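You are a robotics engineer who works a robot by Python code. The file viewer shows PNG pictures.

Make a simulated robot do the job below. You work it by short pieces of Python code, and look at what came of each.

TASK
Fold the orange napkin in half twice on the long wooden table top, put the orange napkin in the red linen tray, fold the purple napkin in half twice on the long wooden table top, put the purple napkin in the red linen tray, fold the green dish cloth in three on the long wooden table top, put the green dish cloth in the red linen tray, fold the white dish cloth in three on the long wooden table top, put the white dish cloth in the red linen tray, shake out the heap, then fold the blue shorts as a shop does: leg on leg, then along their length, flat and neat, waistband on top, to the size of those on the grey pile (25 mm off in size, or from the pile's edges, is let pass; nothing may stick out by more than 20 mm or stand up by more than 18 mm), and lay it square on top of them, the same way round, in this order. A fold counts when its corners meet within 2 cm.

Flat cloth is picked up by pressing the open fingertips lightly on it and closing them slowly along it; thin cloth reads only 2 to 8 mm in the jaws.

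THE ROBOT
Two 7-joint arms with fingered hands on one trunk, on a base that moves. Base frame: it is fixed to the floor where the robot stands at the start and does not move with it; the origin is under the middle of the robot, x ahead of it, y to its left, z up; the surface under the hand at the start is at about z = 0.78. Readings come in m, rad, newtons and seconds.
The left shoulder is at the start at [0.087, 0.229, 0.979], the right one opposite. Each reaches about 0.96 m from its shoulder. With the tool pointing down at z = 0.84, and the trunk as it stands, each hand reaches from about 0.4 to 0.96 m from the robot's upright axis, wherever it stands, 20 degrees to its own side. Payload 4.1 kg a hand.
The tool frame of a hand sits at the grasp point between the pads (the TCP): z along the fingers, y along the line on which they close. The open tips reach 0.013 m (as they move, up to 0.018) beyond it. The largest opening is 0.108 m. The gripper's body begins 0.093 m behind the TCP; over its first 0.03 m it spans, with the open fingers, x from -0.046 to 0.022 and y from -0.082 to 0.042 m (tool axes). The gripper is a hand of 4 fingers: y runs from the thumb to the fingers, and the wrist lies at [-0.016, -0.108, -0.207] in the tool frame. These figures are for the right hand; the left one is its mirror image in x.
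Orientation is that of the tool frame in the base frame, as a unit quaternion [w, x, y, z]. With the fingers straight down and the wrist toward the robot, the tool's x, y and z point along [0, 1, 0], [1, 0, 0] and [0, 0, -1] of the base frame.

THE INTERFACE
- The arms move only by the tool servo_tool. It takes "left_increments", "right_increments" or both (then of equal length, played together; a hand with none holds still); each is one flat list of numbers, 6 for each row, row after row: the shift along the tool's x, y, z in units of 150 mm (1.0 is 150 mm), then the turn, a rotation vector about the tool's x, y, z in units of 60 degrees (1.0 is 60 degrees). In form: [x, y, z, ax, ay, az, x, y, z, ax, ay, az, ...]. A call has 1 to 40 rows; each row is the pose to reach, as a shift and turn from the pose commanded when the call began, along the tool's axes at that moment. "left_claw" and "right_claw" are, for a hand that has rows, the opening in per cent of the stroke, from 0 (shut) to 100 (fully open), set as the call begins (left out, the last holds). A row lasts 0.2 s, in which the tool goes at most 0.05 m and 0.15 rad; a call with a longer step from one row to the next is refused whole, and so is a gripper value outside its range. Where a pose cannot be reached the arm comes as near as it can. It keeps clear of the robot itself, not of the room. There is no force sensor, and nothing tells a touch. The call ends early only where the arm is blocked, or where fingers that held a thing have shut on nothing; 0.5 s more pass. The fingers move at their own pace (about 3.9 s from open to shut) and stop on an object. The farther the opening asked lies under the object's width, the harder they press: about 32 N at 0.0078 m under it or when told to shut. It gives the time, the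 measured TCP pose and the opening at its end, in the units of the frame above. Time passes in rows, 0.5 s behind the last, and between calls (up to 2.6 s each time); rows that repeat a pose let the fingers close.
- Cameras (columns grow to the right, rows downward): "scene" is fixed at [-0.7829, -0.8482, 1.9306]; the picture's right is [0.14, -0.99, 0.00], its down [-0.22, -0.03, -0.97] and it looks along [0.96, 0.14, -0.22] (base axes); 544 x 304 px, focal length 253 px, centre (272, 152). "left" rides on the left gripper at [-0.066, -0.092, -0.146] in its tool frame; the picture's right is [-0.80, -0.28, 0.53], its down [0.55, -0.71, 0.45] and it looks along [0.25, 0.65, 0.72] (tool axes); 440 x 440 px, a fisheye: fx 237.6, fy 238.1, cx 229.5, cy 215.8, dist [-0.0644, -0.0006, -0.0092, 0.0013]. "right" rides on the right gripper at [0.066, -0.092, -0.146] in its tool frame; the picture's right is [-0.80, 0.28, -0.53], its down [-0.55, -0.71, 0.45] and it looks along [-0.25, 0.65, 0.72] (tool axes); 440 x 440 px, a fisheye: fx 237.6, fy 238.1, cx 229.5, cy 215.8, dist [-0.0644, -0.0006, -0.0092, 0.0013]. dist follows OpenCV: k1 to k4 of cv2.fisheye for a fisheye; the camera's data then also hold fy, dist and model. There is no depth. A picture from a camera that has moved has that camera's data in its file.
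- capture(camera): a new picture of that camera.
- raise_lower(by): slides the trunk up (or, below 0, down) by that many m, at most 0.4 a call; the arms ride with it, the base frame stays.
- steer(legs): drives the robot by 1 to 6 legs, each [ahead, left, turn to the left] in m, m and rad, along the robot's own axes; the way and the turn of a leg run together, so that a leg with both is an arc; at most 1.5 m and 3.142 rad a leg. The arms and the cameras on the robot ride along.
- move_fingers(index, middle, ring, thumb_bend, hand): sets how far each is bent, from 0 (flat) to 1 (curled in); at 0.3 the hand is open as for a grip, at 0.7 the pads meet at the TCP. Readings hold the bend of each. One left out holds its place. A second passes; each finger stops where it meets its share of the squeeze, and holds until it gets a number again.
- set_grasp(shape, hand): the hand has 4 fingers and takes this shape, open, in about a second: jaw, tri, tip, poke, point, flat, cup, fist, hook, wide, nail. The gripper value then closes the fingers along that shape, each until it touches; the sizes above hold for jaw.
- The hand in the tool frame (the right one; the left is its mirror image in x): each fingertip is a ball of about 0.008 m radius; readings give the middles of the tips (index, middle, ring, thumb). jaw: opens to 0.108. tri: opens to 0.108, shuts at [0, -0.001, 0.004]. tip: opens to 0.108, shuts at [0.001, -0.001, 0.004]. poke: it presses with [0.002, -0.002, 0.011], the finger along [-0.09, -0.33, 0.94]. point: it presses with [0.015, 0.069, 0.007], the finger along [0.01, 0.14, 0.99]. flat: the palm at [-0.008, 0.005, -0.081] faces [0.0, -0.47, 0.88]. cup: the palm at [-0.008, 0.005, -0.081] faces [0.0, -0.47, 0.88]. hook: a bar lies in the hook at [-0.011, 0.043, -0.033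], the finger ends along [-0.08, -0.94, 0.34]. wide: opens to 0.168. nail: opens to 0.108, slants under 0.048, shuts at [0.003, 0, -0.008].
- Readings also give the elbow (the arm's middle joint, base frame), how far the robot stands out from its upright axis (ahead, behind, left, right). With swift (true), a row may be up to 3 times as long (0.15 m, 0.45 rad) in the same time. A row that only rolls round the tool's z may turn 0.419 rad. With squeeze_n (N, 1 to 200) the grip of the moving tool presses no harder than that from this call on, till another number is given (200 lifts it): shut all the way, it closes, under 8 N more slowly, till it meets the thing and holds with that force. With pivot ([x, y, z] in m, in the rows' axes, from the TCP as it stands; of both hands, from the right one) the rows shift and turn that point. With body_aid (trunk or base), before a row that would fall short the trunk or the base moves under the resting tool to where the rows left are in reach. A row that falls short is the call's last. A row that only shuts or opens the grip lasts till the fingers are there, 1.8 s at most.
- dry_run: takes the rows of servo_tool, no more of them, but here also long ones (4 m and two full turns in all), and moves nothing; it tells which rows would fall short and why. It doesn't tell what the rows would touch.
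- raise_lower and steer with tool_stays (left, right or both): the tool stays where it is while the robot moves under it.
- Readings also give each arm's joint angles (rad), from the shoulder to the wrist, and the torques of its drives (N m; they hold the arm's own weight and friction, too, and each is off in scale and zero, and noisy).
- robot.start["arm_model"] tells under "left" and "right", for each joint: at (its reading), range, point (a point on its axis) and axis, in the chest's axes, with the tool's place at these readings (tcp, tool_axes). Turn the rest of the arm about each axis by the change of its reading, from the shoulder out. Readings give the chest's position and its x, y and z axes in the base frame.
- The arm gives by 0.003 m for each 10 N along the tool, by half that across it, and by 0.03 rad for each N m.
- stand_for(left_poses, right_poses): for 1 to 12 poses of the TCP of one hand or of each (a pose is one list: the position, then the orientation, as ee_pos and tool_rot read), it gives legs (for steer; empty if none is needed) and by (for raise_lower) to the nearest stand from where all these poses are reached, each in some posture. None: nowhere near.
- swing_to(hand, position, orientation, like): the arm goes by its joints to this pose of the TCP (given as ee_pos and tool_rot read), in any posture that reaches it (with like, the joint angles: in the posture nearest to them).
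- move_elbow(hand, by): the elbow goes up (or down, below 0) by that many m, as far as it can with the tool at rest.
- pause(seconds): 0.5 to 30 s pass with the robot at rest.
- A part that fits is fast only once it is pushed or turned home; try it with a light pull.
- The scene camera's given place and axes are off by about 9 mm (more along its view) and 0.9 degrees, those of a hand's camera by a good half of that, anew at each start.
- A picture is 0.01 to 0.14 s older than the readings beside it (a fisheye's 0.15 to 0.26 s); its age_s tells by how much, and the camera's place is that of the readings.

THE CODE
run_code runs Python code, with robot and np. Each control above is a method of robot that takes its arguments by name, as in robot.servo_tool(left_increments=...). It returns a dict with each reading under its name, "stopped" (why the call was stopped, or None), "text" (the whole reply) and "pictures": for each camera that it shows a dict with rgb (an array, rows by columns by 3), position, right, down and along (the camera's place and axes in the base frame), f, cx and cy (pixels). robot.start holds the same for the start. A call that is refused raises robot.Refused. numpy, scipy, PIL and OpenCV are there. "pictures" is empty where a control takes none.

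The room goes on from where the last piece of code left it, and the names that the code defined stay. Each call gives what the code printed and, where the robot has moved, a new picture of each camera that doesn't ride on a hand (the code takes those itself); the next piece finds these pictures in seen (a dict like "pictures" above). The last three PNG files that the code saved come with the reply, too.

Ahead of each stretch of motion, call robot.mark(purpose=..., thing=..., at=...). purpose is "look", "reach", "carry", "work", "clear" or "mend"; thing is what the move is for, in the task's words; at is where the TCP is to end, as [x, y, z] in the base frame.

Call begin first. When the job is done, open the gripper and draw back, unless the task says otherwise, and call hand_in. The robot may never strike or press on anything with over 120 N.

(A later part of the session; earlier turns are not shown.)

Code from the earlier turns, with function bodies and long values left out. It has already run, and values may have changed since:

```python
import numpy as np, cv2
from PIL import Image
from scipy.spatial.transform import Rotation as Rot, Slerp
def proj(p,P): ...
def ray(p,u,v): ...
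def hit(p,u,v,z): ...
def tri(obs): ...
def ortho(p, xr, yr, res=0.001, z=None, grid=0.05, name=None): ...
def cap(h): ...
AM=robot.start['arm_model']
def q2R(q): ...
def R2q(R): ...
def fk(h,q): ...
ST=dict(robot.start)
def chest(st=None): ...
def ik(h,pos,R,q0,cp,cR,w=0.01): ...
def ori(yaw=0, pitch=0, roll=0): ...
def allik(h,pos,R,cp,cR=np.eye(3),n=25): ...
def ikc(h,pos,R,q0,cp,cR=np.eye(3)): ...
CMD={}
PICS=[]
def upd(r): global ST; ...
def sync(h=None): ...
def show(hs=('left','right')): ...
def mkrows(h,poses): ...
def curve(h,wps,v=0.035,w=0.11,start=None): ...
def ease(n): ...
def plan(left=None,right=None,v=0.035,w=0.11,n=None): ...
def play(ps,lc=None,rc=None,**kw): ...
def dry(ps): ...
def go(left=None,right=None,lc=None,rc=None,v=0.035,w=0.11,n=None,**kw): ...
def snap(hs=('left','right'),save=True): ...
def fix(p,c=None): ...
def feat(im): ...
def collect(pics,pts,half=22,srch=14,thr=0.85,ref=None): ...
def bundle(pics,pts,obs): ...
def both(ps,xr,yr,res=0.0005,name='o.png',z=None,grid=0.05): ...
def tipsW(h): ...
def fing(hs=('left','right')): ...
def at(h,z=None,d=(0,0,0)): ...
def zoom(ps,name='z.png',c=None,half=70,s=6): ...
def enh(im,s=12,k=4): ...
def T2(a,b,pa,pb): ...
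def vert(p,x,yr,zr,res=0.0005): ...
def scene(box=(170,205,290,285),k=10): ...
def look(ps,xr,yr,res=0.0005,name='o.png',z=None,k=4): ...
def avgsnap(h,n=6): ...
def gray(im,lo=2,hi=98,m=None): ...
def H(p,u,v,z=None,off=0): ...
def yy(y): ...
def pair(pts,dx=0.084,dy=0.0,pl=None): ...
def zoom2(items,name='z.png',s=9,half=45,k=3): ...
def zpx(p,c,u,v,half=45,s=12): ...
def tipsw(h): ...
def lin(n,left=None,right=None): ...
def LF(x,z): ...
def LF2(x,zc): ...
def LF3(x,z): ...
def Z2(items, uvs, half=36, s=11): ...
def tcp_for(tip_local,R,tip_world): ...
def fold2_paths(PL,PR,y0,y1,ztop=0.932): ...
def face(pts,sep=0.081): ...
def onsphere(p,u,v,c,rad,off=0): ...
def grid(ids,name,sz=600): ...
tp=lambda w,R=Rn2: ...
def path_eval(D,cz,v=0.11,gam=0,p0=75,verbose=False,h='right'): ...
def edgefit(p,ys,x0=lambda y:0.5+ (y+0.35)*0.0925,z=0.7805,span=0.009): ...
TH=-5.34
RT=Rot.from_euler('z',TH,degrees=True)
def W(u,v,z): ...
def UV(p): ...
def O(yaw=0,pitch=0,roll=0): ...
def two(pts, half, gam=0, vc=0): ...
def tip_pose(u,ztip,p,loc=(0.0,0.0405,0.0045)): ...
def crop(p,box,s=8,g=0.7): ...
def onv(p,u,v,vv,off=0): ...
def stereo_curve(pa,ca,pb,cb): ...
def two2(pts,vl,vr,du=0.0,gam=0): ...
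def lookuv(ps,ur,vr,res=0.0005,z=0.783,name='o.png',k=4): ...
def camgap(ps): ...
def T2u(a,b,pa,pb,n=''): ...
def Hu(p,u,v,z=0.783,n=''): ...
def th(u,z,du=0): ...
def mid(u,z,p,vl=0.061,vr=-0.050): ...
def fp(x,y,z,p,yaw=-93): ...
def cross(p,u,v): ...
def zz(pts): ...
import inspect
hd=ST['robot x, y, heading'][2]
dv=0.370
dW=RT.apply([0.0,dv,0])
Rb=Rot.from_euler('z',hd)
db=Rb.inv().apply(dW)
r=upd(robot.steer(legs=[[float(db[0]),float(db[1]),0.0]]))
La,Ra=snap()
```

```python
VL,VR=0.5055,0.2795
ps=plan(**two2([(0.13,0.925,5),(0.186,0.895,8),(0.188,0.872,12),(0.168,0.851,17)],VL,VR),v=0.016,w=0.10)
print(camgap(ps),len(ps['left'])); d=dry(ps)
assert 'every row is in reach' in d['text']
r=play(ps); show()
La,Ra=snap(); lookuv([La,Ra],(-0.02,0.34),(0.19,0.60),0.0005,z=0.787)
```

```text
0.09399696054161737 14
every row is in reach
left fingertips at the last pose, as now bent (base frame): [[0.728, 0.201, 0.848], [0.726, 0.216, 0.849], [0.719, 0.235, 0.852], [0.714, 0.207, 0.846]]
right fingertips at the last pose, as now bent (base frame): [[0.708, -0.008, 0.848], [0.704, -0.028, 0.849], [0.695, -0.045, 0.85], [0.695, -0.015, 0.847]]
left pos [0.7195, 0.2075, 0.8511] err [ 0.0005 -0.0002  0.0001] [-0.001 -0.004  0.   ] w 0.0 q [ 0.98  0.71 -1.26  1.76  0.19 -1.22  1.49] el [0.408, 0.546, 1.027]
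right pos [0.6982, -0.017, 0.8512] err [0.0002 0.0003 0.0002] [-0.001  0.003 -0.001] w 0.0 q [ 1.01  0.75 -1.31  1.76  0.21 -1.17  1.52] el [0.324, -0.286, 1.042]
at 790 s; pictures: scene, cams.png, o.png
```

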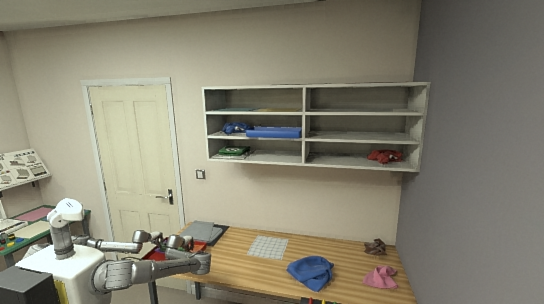

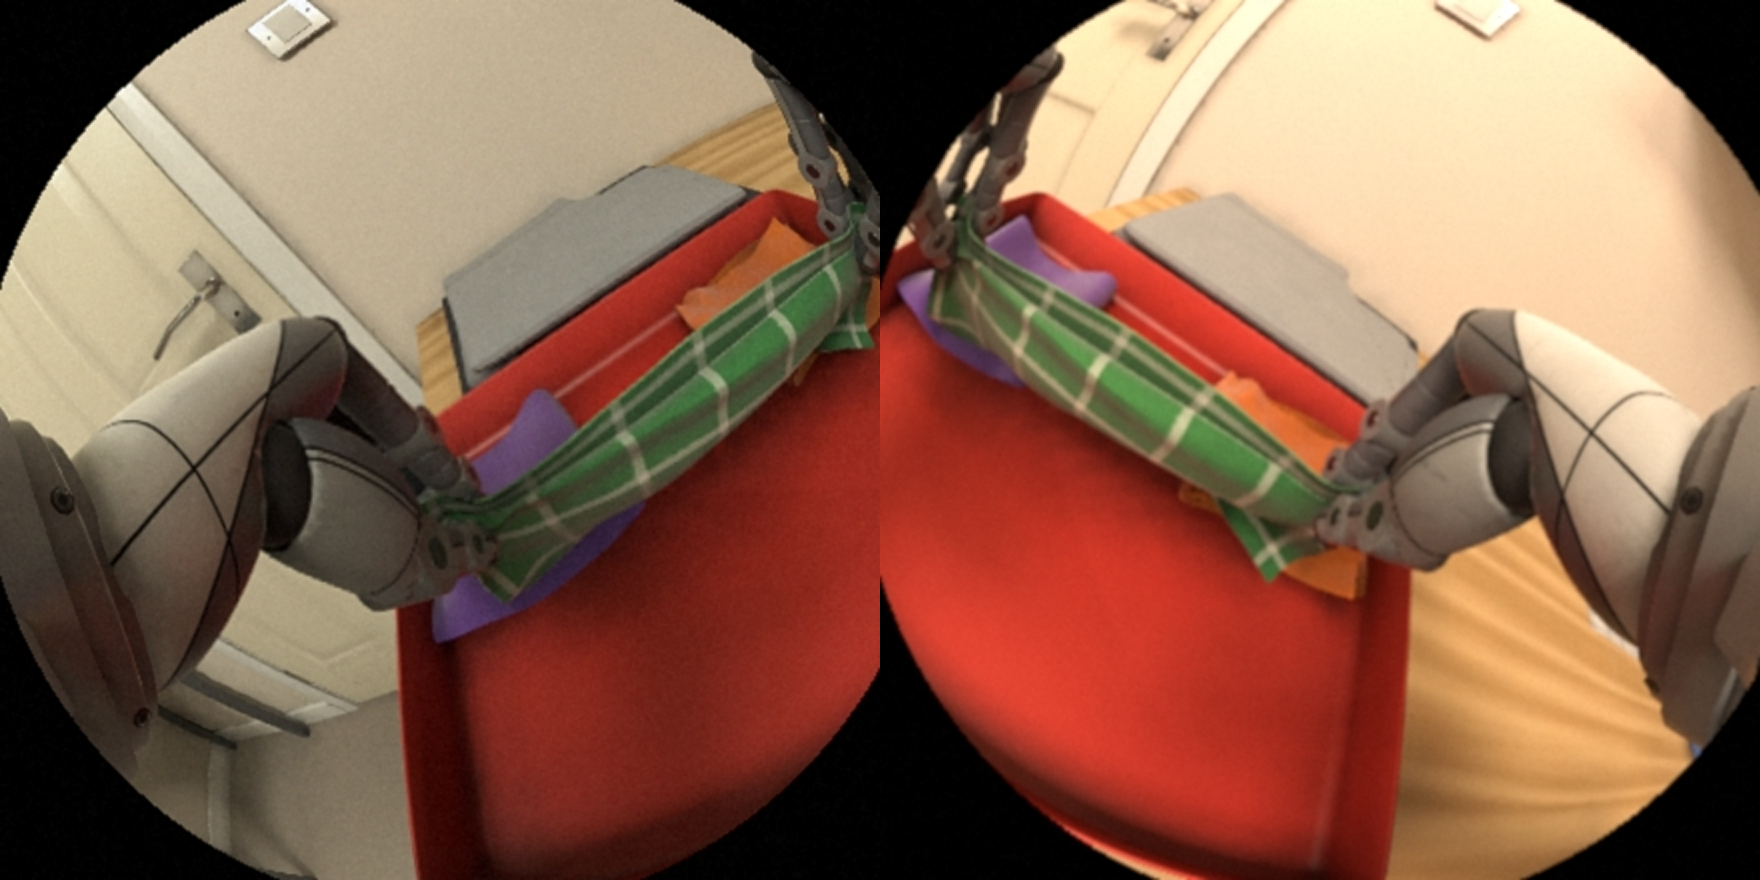

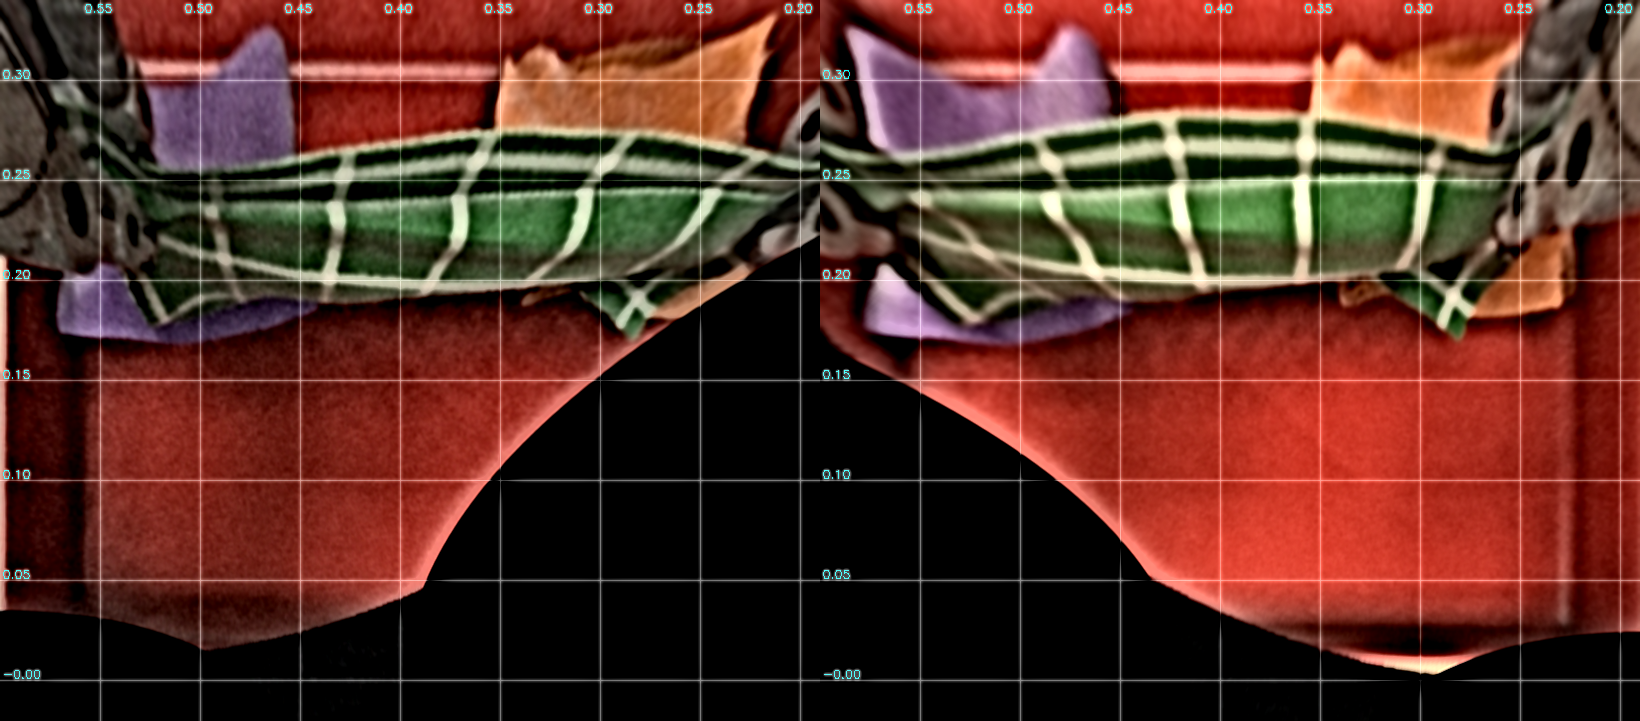

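```python
ps=plan(**two2([(0.150,0.849,20),(0.132,0.840,22)],VL,VR),v=0.010,w=0.10)
d=dry(ps)
assert 'every row is in reach' in d['text']
r=play(ps); show()
La,Ra=snap(); lookuv([La,Ra],(-0.02,0.34),(0.19,0.60),0.0005,z=0.787)
```

```text
every row is in reach
left fingertips at the last pose, as now bent (base frame): [[0.692, 0.204, 0.837], [0.69, 0.22, 0.838], [0.683, 0.238, 0.841], [0.679, 0.211, 0.835]]
right fingertips at the last pose, as now bent (base frame): [[0.672, -0.004, 0.838], [0.668, -0.025, 0.839], [0.66, -0.041, 0.839], [0.66, -0.011, 0.836]]
left pos [0.6831, 0.2109, 0.8401] err [-0.0001 -0.0001  0.0001] [-0.004  0.001  0.002] w 0.0 q [ 0.88  0.72 -1.27  1.86 -0.   -1.27  1.57] el [0.387, 0.562, 1.001]
right pos [0.6625, -0.0137, 0.8397] err [ 0.0004  0.0003 -0.0003] [ 0.002  0.004 -0.   ] w 0.0 q [ 0.92  0.77 -1.33  1.86  0.02 -1.22  1.61] el [0.302, -0.299, 1.02]
at 791 s; pictures: scene, cams.png, o.png
```

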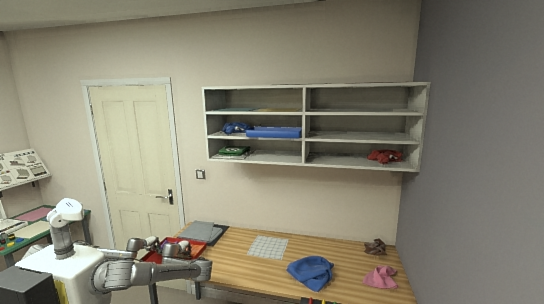

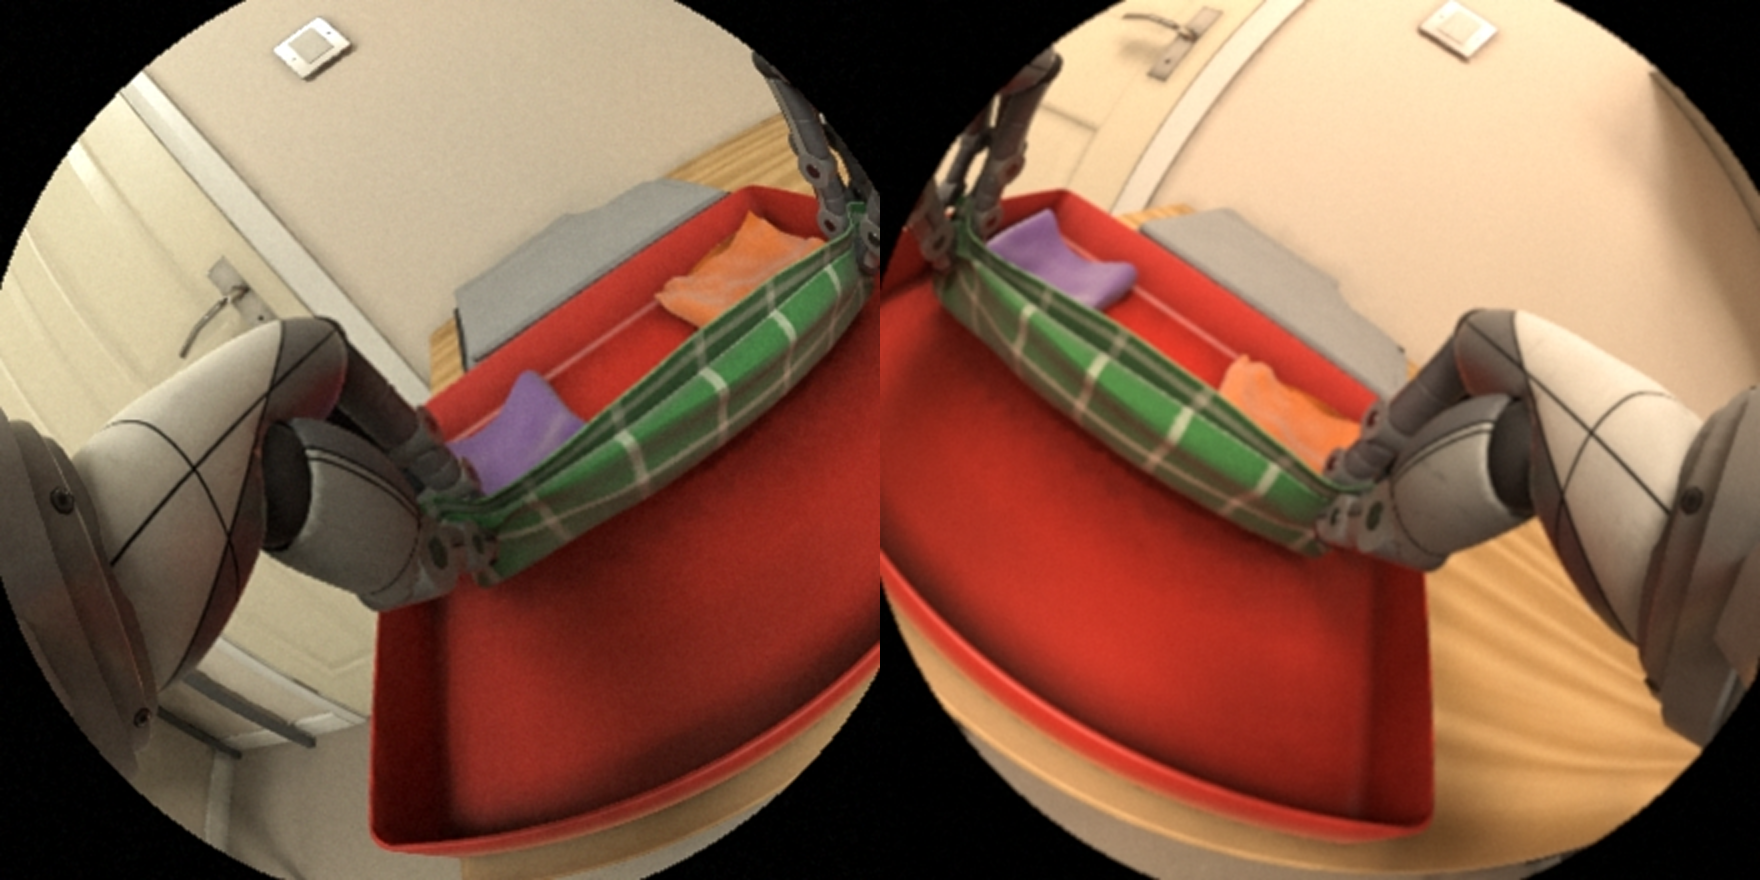

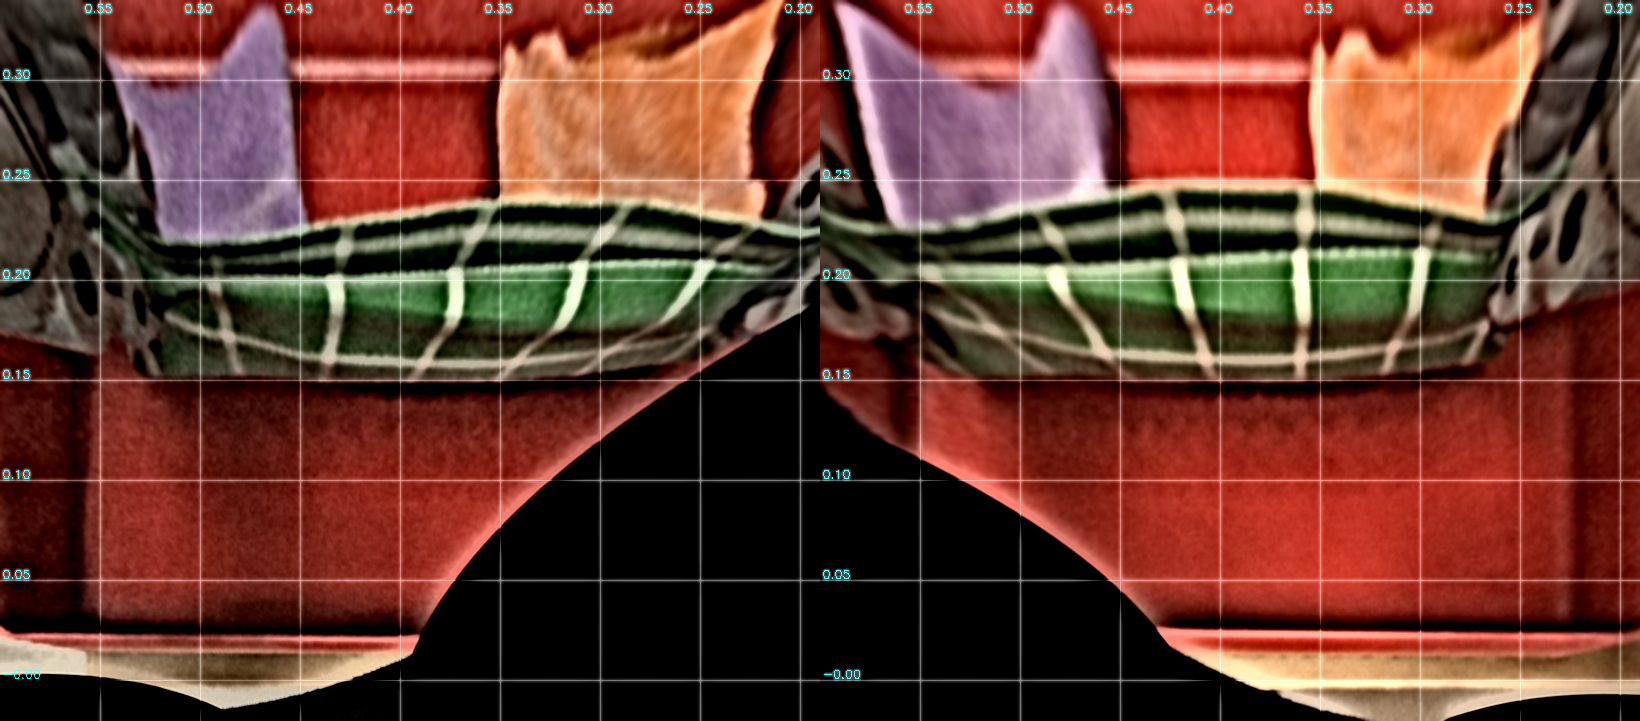

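```python
ps=plan(**two2([(0.118,0.824,23),(0.110,0.805,20)],VL,VR),v=0.009,w=0.10)
d=dry(ps)
assert 'every row is in reach' in d['text']
r=play(ps); show()
La,Ra=snap(); lookuv([La,Ra],(-0.02,0.34),(0.19,0.60),0.0005,z=0.787)
```

```text
every row is in reach
left fingertips at the last pose, as now bent (base frame): [[0.67, 0.206, 0.802], [0.668, 0.222, 0.803], [0.661, 0.24, 0.806], [0.657, 0.213, 0.8]]
right fingertips at the last pose, as now bent (base frame): [[0.65, -0.002, 0.802], [0.646, -0.023, 0.804], [0.638, -0.039, 0.804], [0.638, -0.009, 0.801]]
left pos [0.6609, 0.2133, 0.8054] err [-0.0004  0.0002  0.0004] [ 0.002 -0.001  0.   ] w 0.0 q [ 0.84  0.72 -1.31  1.86 -0.04 -1.27  1.59] el [0.376, 0.564, 0.985]
right pos [0.6406, -0.0118, 0.8056] err [0.0004 0.0002 0.0006] [-0.006 -0.002  0.002] w 0.0 q [ 0.86  0.76 -1.35  1.87 -0.03 -1.22  1.62] el [0.289, -0.299, 1.0]
at 793 s; pictures: scene, cams.png, o.png
```

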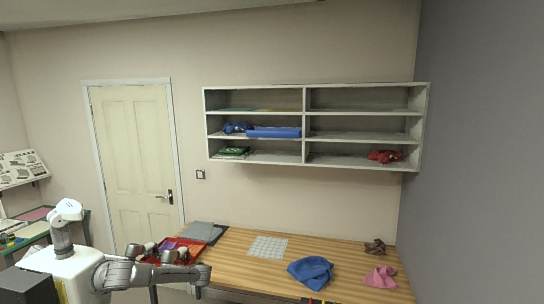

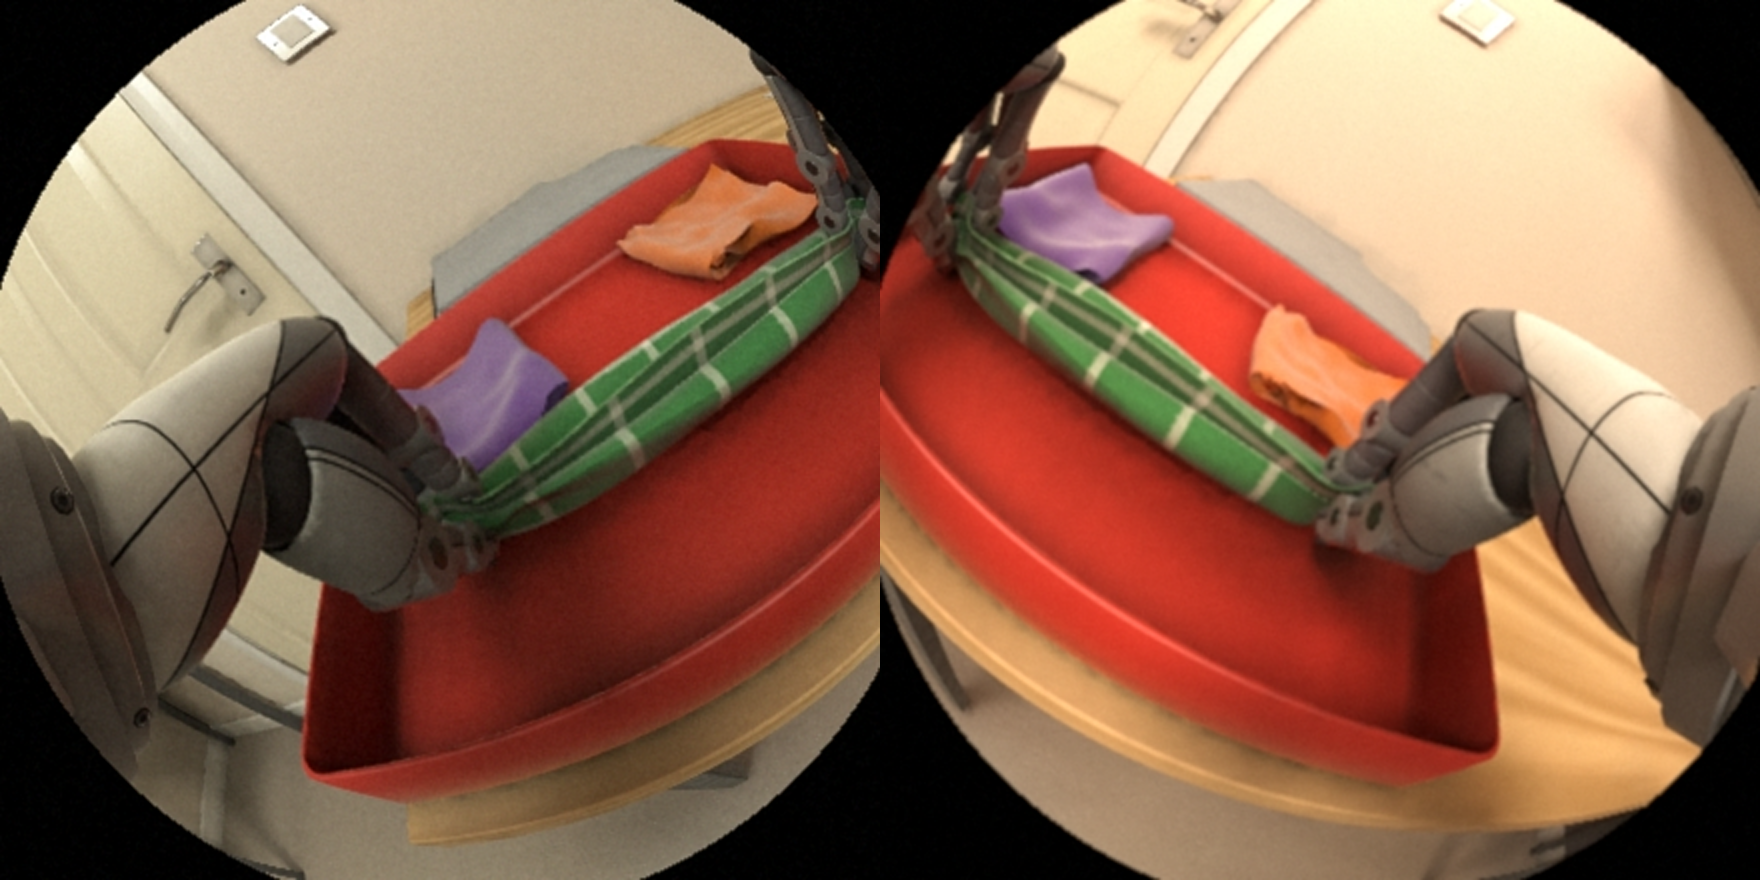

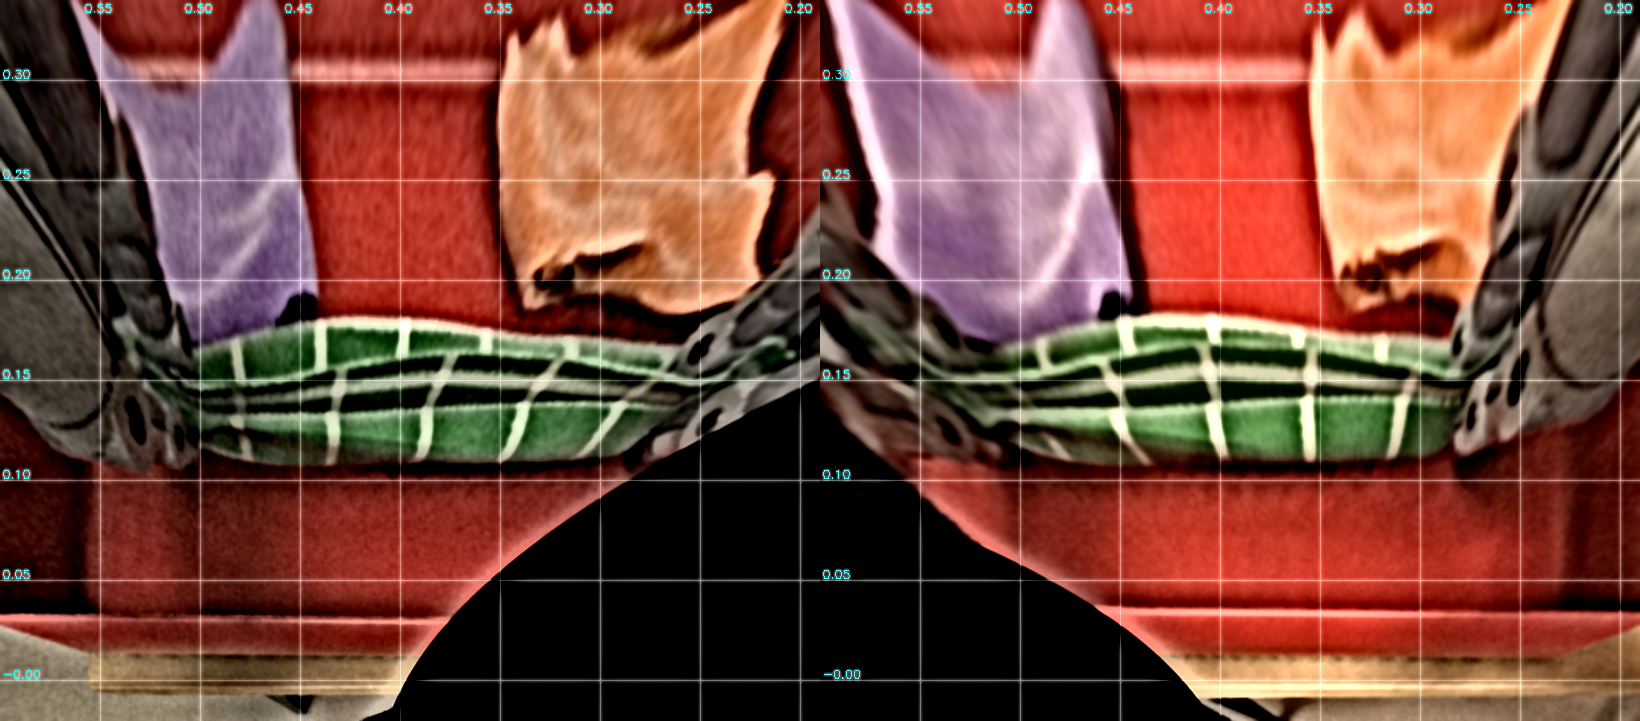

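```python
for px in [(385,609),(455,590),(490,572),(330,585)]:
    print(px,[np.round(onv(La,px[0],px[1],vv),3).tolist() for vv in (0.50,0.51,0.52,0.53,0.54)])
print(UV(La['position']))
```

```text
(385, 609) [[0.042, 0.5, 0.853], [0.053, 0.51, 0.843], [0.064, 0.52, 0.833], [0.075, 0.53, 0.822], [0.086, 0.54, 0.812]]
(455, 590) [[0.066, 0.5, 0.824], [0.081, 0.51, 0.809], [0.096, 0.52, 0.794], [0.11, 0.53, 0.779], [0.125, 0.54, 0.764]]
(490, 572) [[0.089, 0.5, 0.8], [0.107, 0.51, 0.782], [0.126, 0.52, 0.763], [0.144, 0.53, 0.744], [0.163, 0.54, 0.726]]
(330, 585) [[0.039, 0.5, 0.869], [0.049, 0.51, 0.862], [0.059, 0.52, 0.854], [0.07, 0.53, 0.847], [0.08, 0.54, 0.839]]
[-0.0257  0.4399  0.9106]
at 793 s; pictures: none, as the robot has not moved
```

```python
robot.mark(purpose='clear',thing='green dish cloth',at=list(W(0.10,VL,0.90)))
ps=lin(5,**{h:v[0] for h,v in two2([(0.098,0.807,11)],VL,VR).items()})
r=play(ps,25,25); show()
ps=plan(**two2([(0.079,0.809,5),(0.072,0.826,2),(0.090,0.895,0)],VL,VR),v=0.012,w=0.07)
d=dry(ps)
if 'every row is in reach' in d['text']:
    r=play(ps); show()
    La,Ra=snap(); lookuv([La,Ra],(-0.02,0.34),(0.19,0.60),0.0005,z=0.792)
```

```text
left pos [0.6491, 0.2145, 0.8073] err [-0.0002  0.0003  0.0003] [ 0.002 -0.002  0.002] w 0.0279 q [ 0.88  0.73 -1.27  1.91  0.19 -1.32  1.52] el [0.386, 0.563, 1.001]
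right pos [0.6281, -0.0109, 0.8071] err [-0.0002 -0.0001  0.0001] [-0.004 -0.005  0.002] w 0.0289 q [ 0.92  0.78 -1.34  1.91  0.21 -1.26  1.55] el [0.301, -0.301, 1.021]
every row is in reach
left fingertips at the last pose, as now bent (base frame): [[0.661, 0.204, 0.891], [0.663, 0.223, 0.891], [0.666, 0.241, 0.895], [0.62, 0.218, 0.892]]
right fingertips at the last pose, as now bent (base frame): [[0.642, -0.004, 0.891], [0.64, -0.021, 0.891], [0.639, -0.039, 0.895], [0.598, -0.009, 0.892]]
left pos [0.6415, 0.2154, 0.8945] err [ 0.0001  0.0005 -0.0005] [0.004 0.001 0.003] w 0.0279 q [ 1.06  0.78 -1.16  2.    0.63 -1.48  1.41] el [0.417, 0.562, 1.069]
right pos [0.6205, -0.0097, 0.8952] err [0.0002 0.0004 0.0002] [-0.004 -0.004  0.001] w 0.0289 q [ 1.11  0.84 -1.23  2.01  0.65 -1.4   1.43] el [0.327, -0.306, 1.092]
at 798 s; pictures: scene, cams.png, o.png
```

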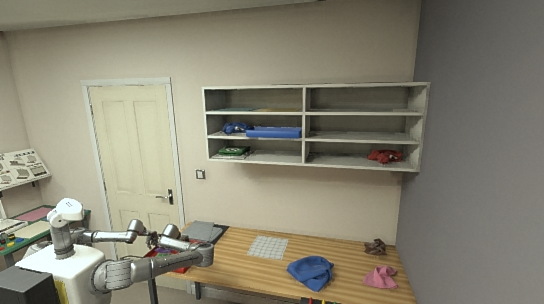

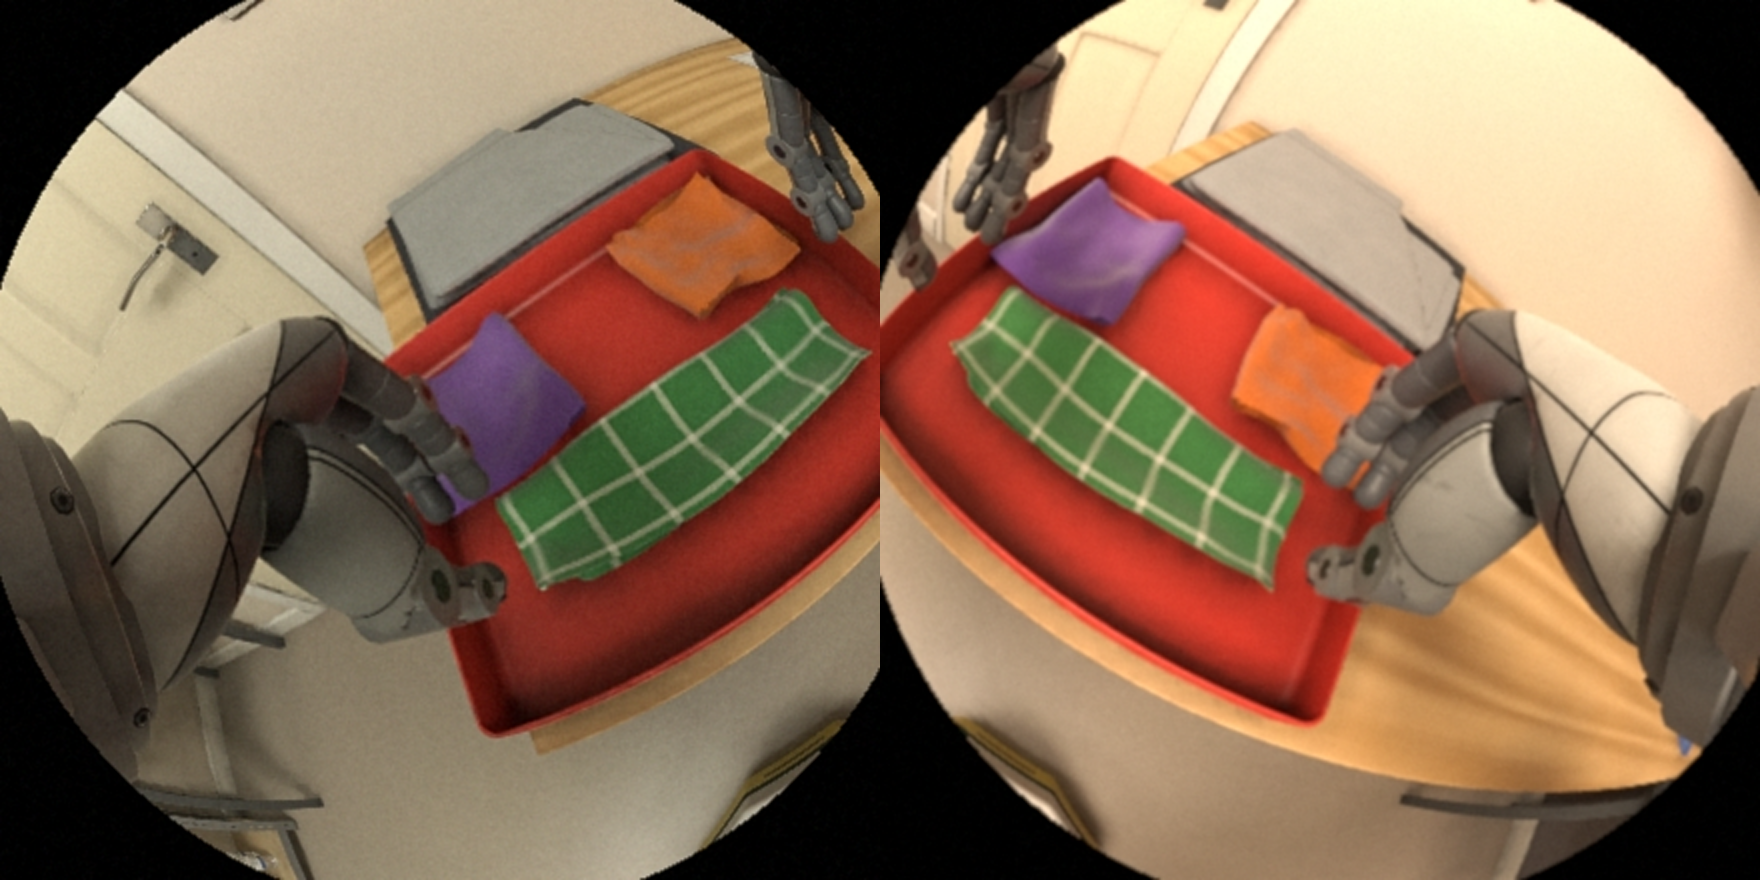

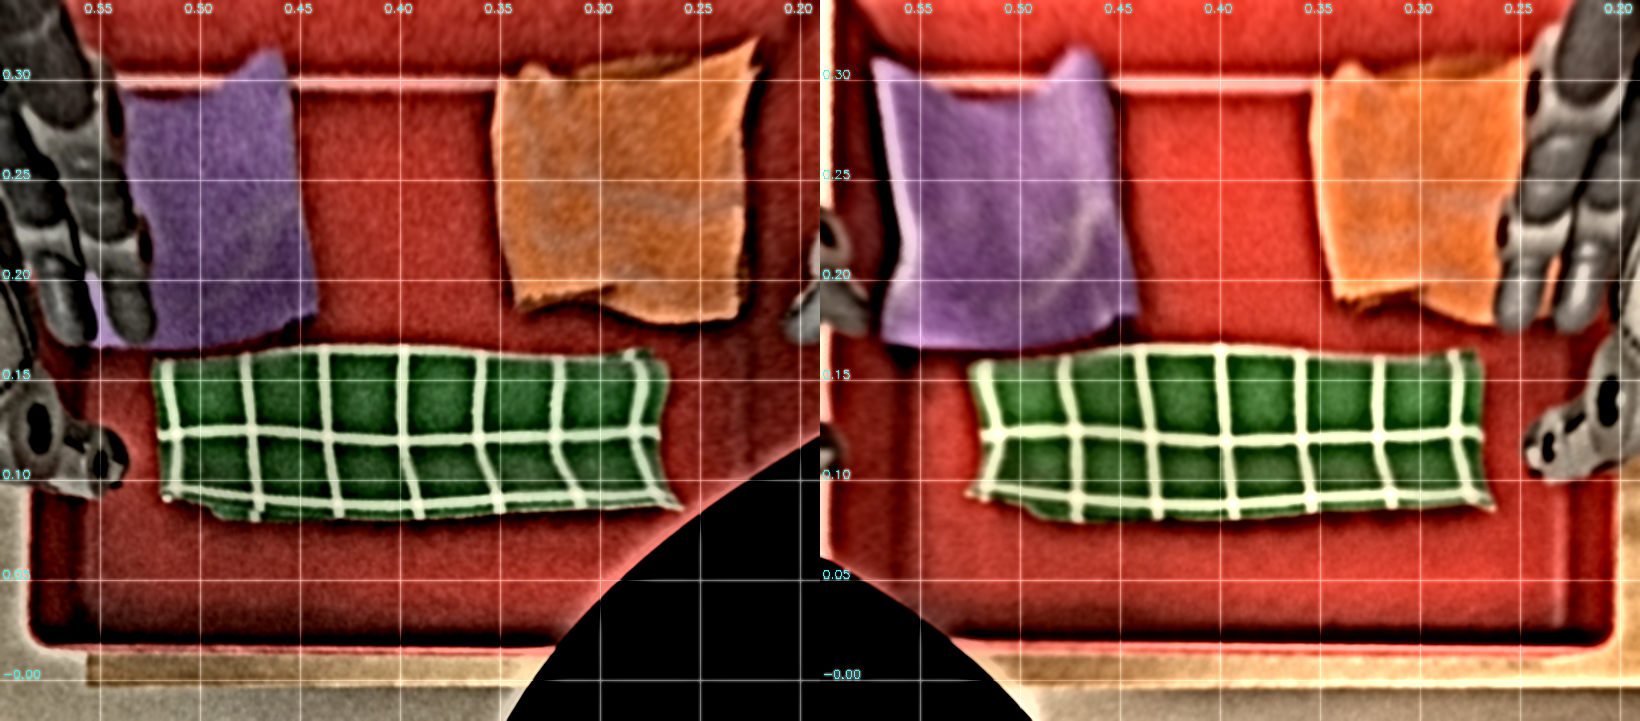

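```python
GP=[avgsnap('left'),avgsnap('right')]
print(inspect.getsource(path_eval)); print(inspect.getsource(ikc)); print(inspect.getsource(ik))
Lp=[list(W(u,v,0.7915))+list(R2q(O(0,0.8,-7))) for u,v in [(0.335,-0.135)]] if 'R2q' in globals() else None
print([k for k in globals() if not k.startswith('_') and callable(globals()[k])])
```

```text
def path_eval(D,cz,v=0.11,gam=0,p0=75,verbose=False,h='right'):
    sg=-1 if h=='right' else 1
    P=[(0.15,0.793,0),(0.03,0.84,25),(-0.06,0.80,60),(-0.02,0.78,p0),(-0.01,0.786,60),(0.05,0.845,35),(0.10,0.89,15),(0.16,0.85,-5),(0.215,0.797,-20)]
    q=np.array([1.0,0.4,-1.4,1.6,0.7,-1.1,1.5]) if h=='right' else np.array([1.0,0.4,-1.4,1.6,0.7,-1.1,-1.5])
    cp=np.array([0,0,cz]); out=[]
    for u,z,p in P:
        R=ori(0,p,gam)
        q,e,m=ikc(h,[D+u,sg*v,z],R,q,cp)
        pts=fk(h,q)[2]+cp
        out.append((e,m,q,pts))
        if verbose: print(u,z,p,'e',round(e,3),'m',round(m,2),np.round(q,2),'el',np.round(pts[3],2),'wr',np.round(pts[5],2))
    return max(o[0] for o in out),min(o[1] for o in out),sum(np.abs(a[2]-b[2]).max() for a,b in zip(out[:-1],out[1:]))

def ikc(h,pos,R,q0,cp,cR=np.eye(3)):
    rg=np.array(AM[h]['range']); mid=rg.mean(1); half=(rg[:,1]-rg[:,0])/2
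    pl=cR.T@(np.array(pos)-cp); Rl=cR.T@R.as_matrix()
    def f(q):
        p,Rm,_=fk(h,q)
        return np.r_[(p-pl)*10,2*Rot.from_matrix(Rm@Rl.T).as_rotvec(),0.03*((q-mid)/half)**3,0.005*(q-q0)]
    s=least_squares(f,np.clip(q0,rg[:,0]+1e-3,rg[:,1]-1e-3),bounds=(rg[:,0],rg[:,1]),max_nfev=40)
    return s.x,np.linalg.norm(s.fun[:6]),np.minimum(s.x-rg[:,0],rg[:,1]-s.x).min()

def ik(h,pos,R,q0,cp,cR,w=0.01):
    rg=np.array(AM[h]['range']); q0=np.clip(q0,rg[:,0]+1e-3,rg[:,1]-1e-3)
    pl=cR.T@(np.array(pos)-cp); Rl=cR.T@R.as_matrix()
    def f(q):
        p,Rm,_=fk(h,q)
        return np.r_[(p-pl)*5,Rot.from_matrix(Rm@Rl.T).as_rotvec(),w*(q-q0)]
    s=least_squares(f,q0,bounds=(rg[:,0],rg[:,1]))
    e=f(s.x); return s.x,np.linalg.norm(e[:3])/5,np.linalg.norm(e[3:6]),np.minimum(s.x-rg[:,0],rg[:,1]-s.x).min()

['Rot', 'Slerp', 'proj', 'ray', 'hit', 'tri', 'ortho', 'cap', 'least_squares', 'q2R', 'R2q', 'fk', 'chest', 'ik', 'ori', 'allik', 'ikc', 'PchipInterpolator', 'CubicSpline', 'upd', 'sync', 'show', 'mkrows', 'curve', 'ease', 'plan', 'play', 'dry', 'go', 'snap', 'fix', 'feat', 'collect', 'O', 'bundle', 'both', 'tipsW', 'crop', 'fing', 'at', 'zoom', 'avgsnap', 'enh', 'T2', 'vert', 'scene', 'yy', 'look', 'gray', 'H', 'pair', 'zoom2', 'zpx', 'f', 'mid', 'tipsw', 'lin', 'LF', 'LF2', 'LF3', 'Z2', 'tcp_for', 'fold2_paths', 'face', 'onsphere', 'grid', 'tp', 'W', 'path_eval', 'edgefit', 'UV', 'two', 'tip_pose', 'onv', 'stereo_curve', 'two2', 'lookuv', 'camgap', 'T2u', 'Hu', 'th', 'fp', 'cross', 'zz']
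at 798 s; pictures: none, as the robot has not moved
```

```python
def reach(h,pu,R,bu,bv,cz=1.167,hd=np.radians(TH),q0=None):
    cp=W(bu+0.0045,bv,cz); cR=Rot.from_euler('z',hd).as_matrix()
    q0=np.array(ST[h+'_joint angles']) if q0 is None else q0
    q,e,m=ikc(h,W(*pu),R,q0,cp,cR); return q,e,m
for bu,bv in [(-0.57,-0.15),(-0.57,-0.19),(-0.53,-0.17)]:
  for u in (0.33,0.35,0.38):
    o=[]
    for h,v,g in (('left',-0.135,-7),('right',-0.325,7)):
        q,e,m=reach(h,(u,v,0.7915),O(0,0.8,g),bu,bv); o.append((h,round(e,3),round(m,2),round(q[3],2)))
    print(bu,bv,u,o)
print(ST['stands out'])
```

```text
-0.57 -0.15 0.33 [('left', np.float64(0.121), np.float64(0.33), np.float64(0.37)), ('right', np.float64(0.001), np.float64(0.55), np.float64(0.58))]
-0.57 -0.15 0.35 [('left', np.float64(0.269), np.float64(0.33), np.float64(0.37)), ('right', np.float64(0.1), np.float64(0.34), np.float64(0.37))]
-0.57 -0.15 0.38 [('left', np.float64(0.497), np.float64(0.33), np.float64(0.37)), ('right', np.float64(0.327), np.float64(0.33), np.float64(0.37))]
-0.57 -0.19 0.33 [('left', np.float64(0.053), np.float64(0.34), np.float64(0.37)), ('right', np.float64(0.001), np.float64(0.5), np.float64(0.54))]
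-0.57 -0.19 0.35 [('left', np.float64(0.202), np.float64(0.33), np.float64(0.37)), ('right', np.float64(0.116), np.float64(0.33), np.float64(0.37))]
-0.57 -0.19 0.38 [('left', np.float64(0.43), np.float64(0.33), np.float64(0.37)), ('right', np.float64(0.343), np.float64(0.33), np.float64(0.37))]
-0.53 -0.17 0.33 [('left', np.float64(0.0), np.float64(0.67), np.float64(0.82)), ('right', np.float64(0.0), np.float64(0.9), np.float64(0.99))]
-0.53 -0.17 0.35 [('left', np.float64(0.001), np.float64(0.55), np.float64(0.59)), ('right', np.float64(0.0), np.float64(0.78), np.float64(0.82))]
-0.53 -0.17 0.38 [('left', np.float64(0.159), np.float64(0.33), np.float64(0.37)), ('right', np.float64(0.032), np.float64(0.34), np.float64(0.38))]
[0.72, 0.29, 0.5, 0.51]
at 798 s; pictures: none, as the robot has not moved
```

```python
print(np.round(AM['left']['range'],2),np.round(AM['right']['range'],2))
for D in (0.57,0.54,0.52):
    print('D',D)
    for h,v in (('left',0.113),('right',-0.113)):
        q=np.array(ST[h+'_joint angles']); o=[]
        for u,z,p in [(0.03,0.792,0),(0.0,0.835,20),(-0.032,0.828,36),(-0.037,0.797,52),(-0.027,0.778,64),(-0.011,0.78,68),(0.01,0.852,38),(0.10,0.95,0)]:
            q,e,m=reach(h,(u,v,z),O(0,p),-D,0,q0=q); o.append((round(float(e),3),round(float(m),2),round(float(q[3]),2),round(float(q[5]),2)))
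        print(h,o)
```

```text
[[-1.15  2.97]
 [-0.4   2.57]
 [-2.57  2.57]
 [ 0.03  2.51]
 [-2.86  2.86]
 [-2.01  2.01]
 [-3.    3.  ]] [[-1.15  2.97]
 [-0.4   2.57]
 [-2.57  2.57]
 [ 0.03  2.51]
 [-2.86  2.86]
 [-2.01  2.01]
 [-3.    3.  ]]
D 0.57
left [(0.0, 0.46, 2.05, -1.38), (0.001, 0.31, 2.2, -1.52), (0.001, 0.37, 2.14, -1.27), (0.0, 0.62, 1.9, -0.93), (0.0, 0.83, 1.68, -1.03), (0.0, 0.91, 1.61, -1.08), (0.0, 0.42, 2.09, -1.15), (0.002, 0.35, 1.98, -1.66)]
right [(0.0, 0.46, 2.05, -1.37), (0.001, 0.31, 2.2, -1.51), (0.001, 0.37, 2.15, -1.26), (0.0, 0.62, 1.9, -0.92), (0.0, 0.83, 1.68, -1.03), (0.0, 0.91, 1.61, -1.08), (0.0, 0.42, 2.09, -1.14), (0.002, 0.39, 1.98, -1.62)]
D 0.54
left [(0.0, 0.38, 2.14, -1.44), (0.001, 0.26, 2.26, -1.56), (0.0, 0.32, 2.19, -1.18), (0.0, 0.57, 1.95, -0.93), (0.0, 0.78, 1.73, -1.06), (0.0, 0.85, 1.66, -1.11), (0.0, 0.36, 2.15, -1.15), (0.001, 0.25, 2.07, -1.76)]
right [(0.0, 0.37, 2.14, -1.42), (0.001, 0.25, 2.26, -1.55), (0.0, 0.32, 2.2, -1.21), (0.0, 0.57, 1.95, -0.93), (0.0, 0.78, 1.73, -1.06), (0.0, 0.85, 1.66, -1.11), (0.0, 0.36, 2.15, -1.15), (0.002, 0.25, 2.07, -1.75)]
D 0.52
left [(0.0, 0.32, 2.19, -1.48), (0.0, 0.22, 2.29, -1.57), (0.0, 0.29, 2.22, -1.13), (0.0, 0.54, 1.98, -0.94), (0.0, 0.75, 1.76, -1.08), (0.0, 0.82, 1.69, -1.12), (0.0, 0.32, 2.19, -1.16), (0.001, 0.26, 2.15, -1.75)]
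right [(0.0, 0.32, 2.19, -1.46), (0.001, 0.21, 2.3, -1.58), (0.0, 0.29, 2.23, -1.19), (0.0, 0.54, 1.98, -0.94), (0.0, 0.75, 1.76, -1.08), (0.0, 0.82, 1.69, -1.13), (0.0, 0.32, 2.19, -1.15), (0.001, 0.22, 2.14, -1.78)]
at 798 s; pictures: none, as the robot has not moved
```

```python
ps_=[robot.capture(camera='scene')['pictures']['scene'] for i in range(8)]
S=ps_[-1]; S['rgb']=np.mean([q['rgb'].astype(np.float32) for q in ps_],0).round().astype(np.uint8)
im=S['rgb'][200:304,150:440]; Image.fromarray(cv2.resize(im,None,fx=6,fy=6,interpolation=cv2.INTER_CUBIC)).save('s.png')
for i in range(len(PICS)-1,0,-1):
    p=PICS[i]
    if p['hand']=='right' and abs(p['tcp'][2]-0.935)<0.002 and p['tcp'][1]<-0.3: print(i,p['tcp']); break
q=PICS[i]; Image.fromarray(cv2.resize(q['rgb'][250:440,220:440],None,fx=5,fy=5,interpolation=cv2.INTER_CUBIC)).save('z.png')
```

```text
408 [ 0.5517 -0.3768  0.9351]
at 798 s; pictures: s.png, z.png
```

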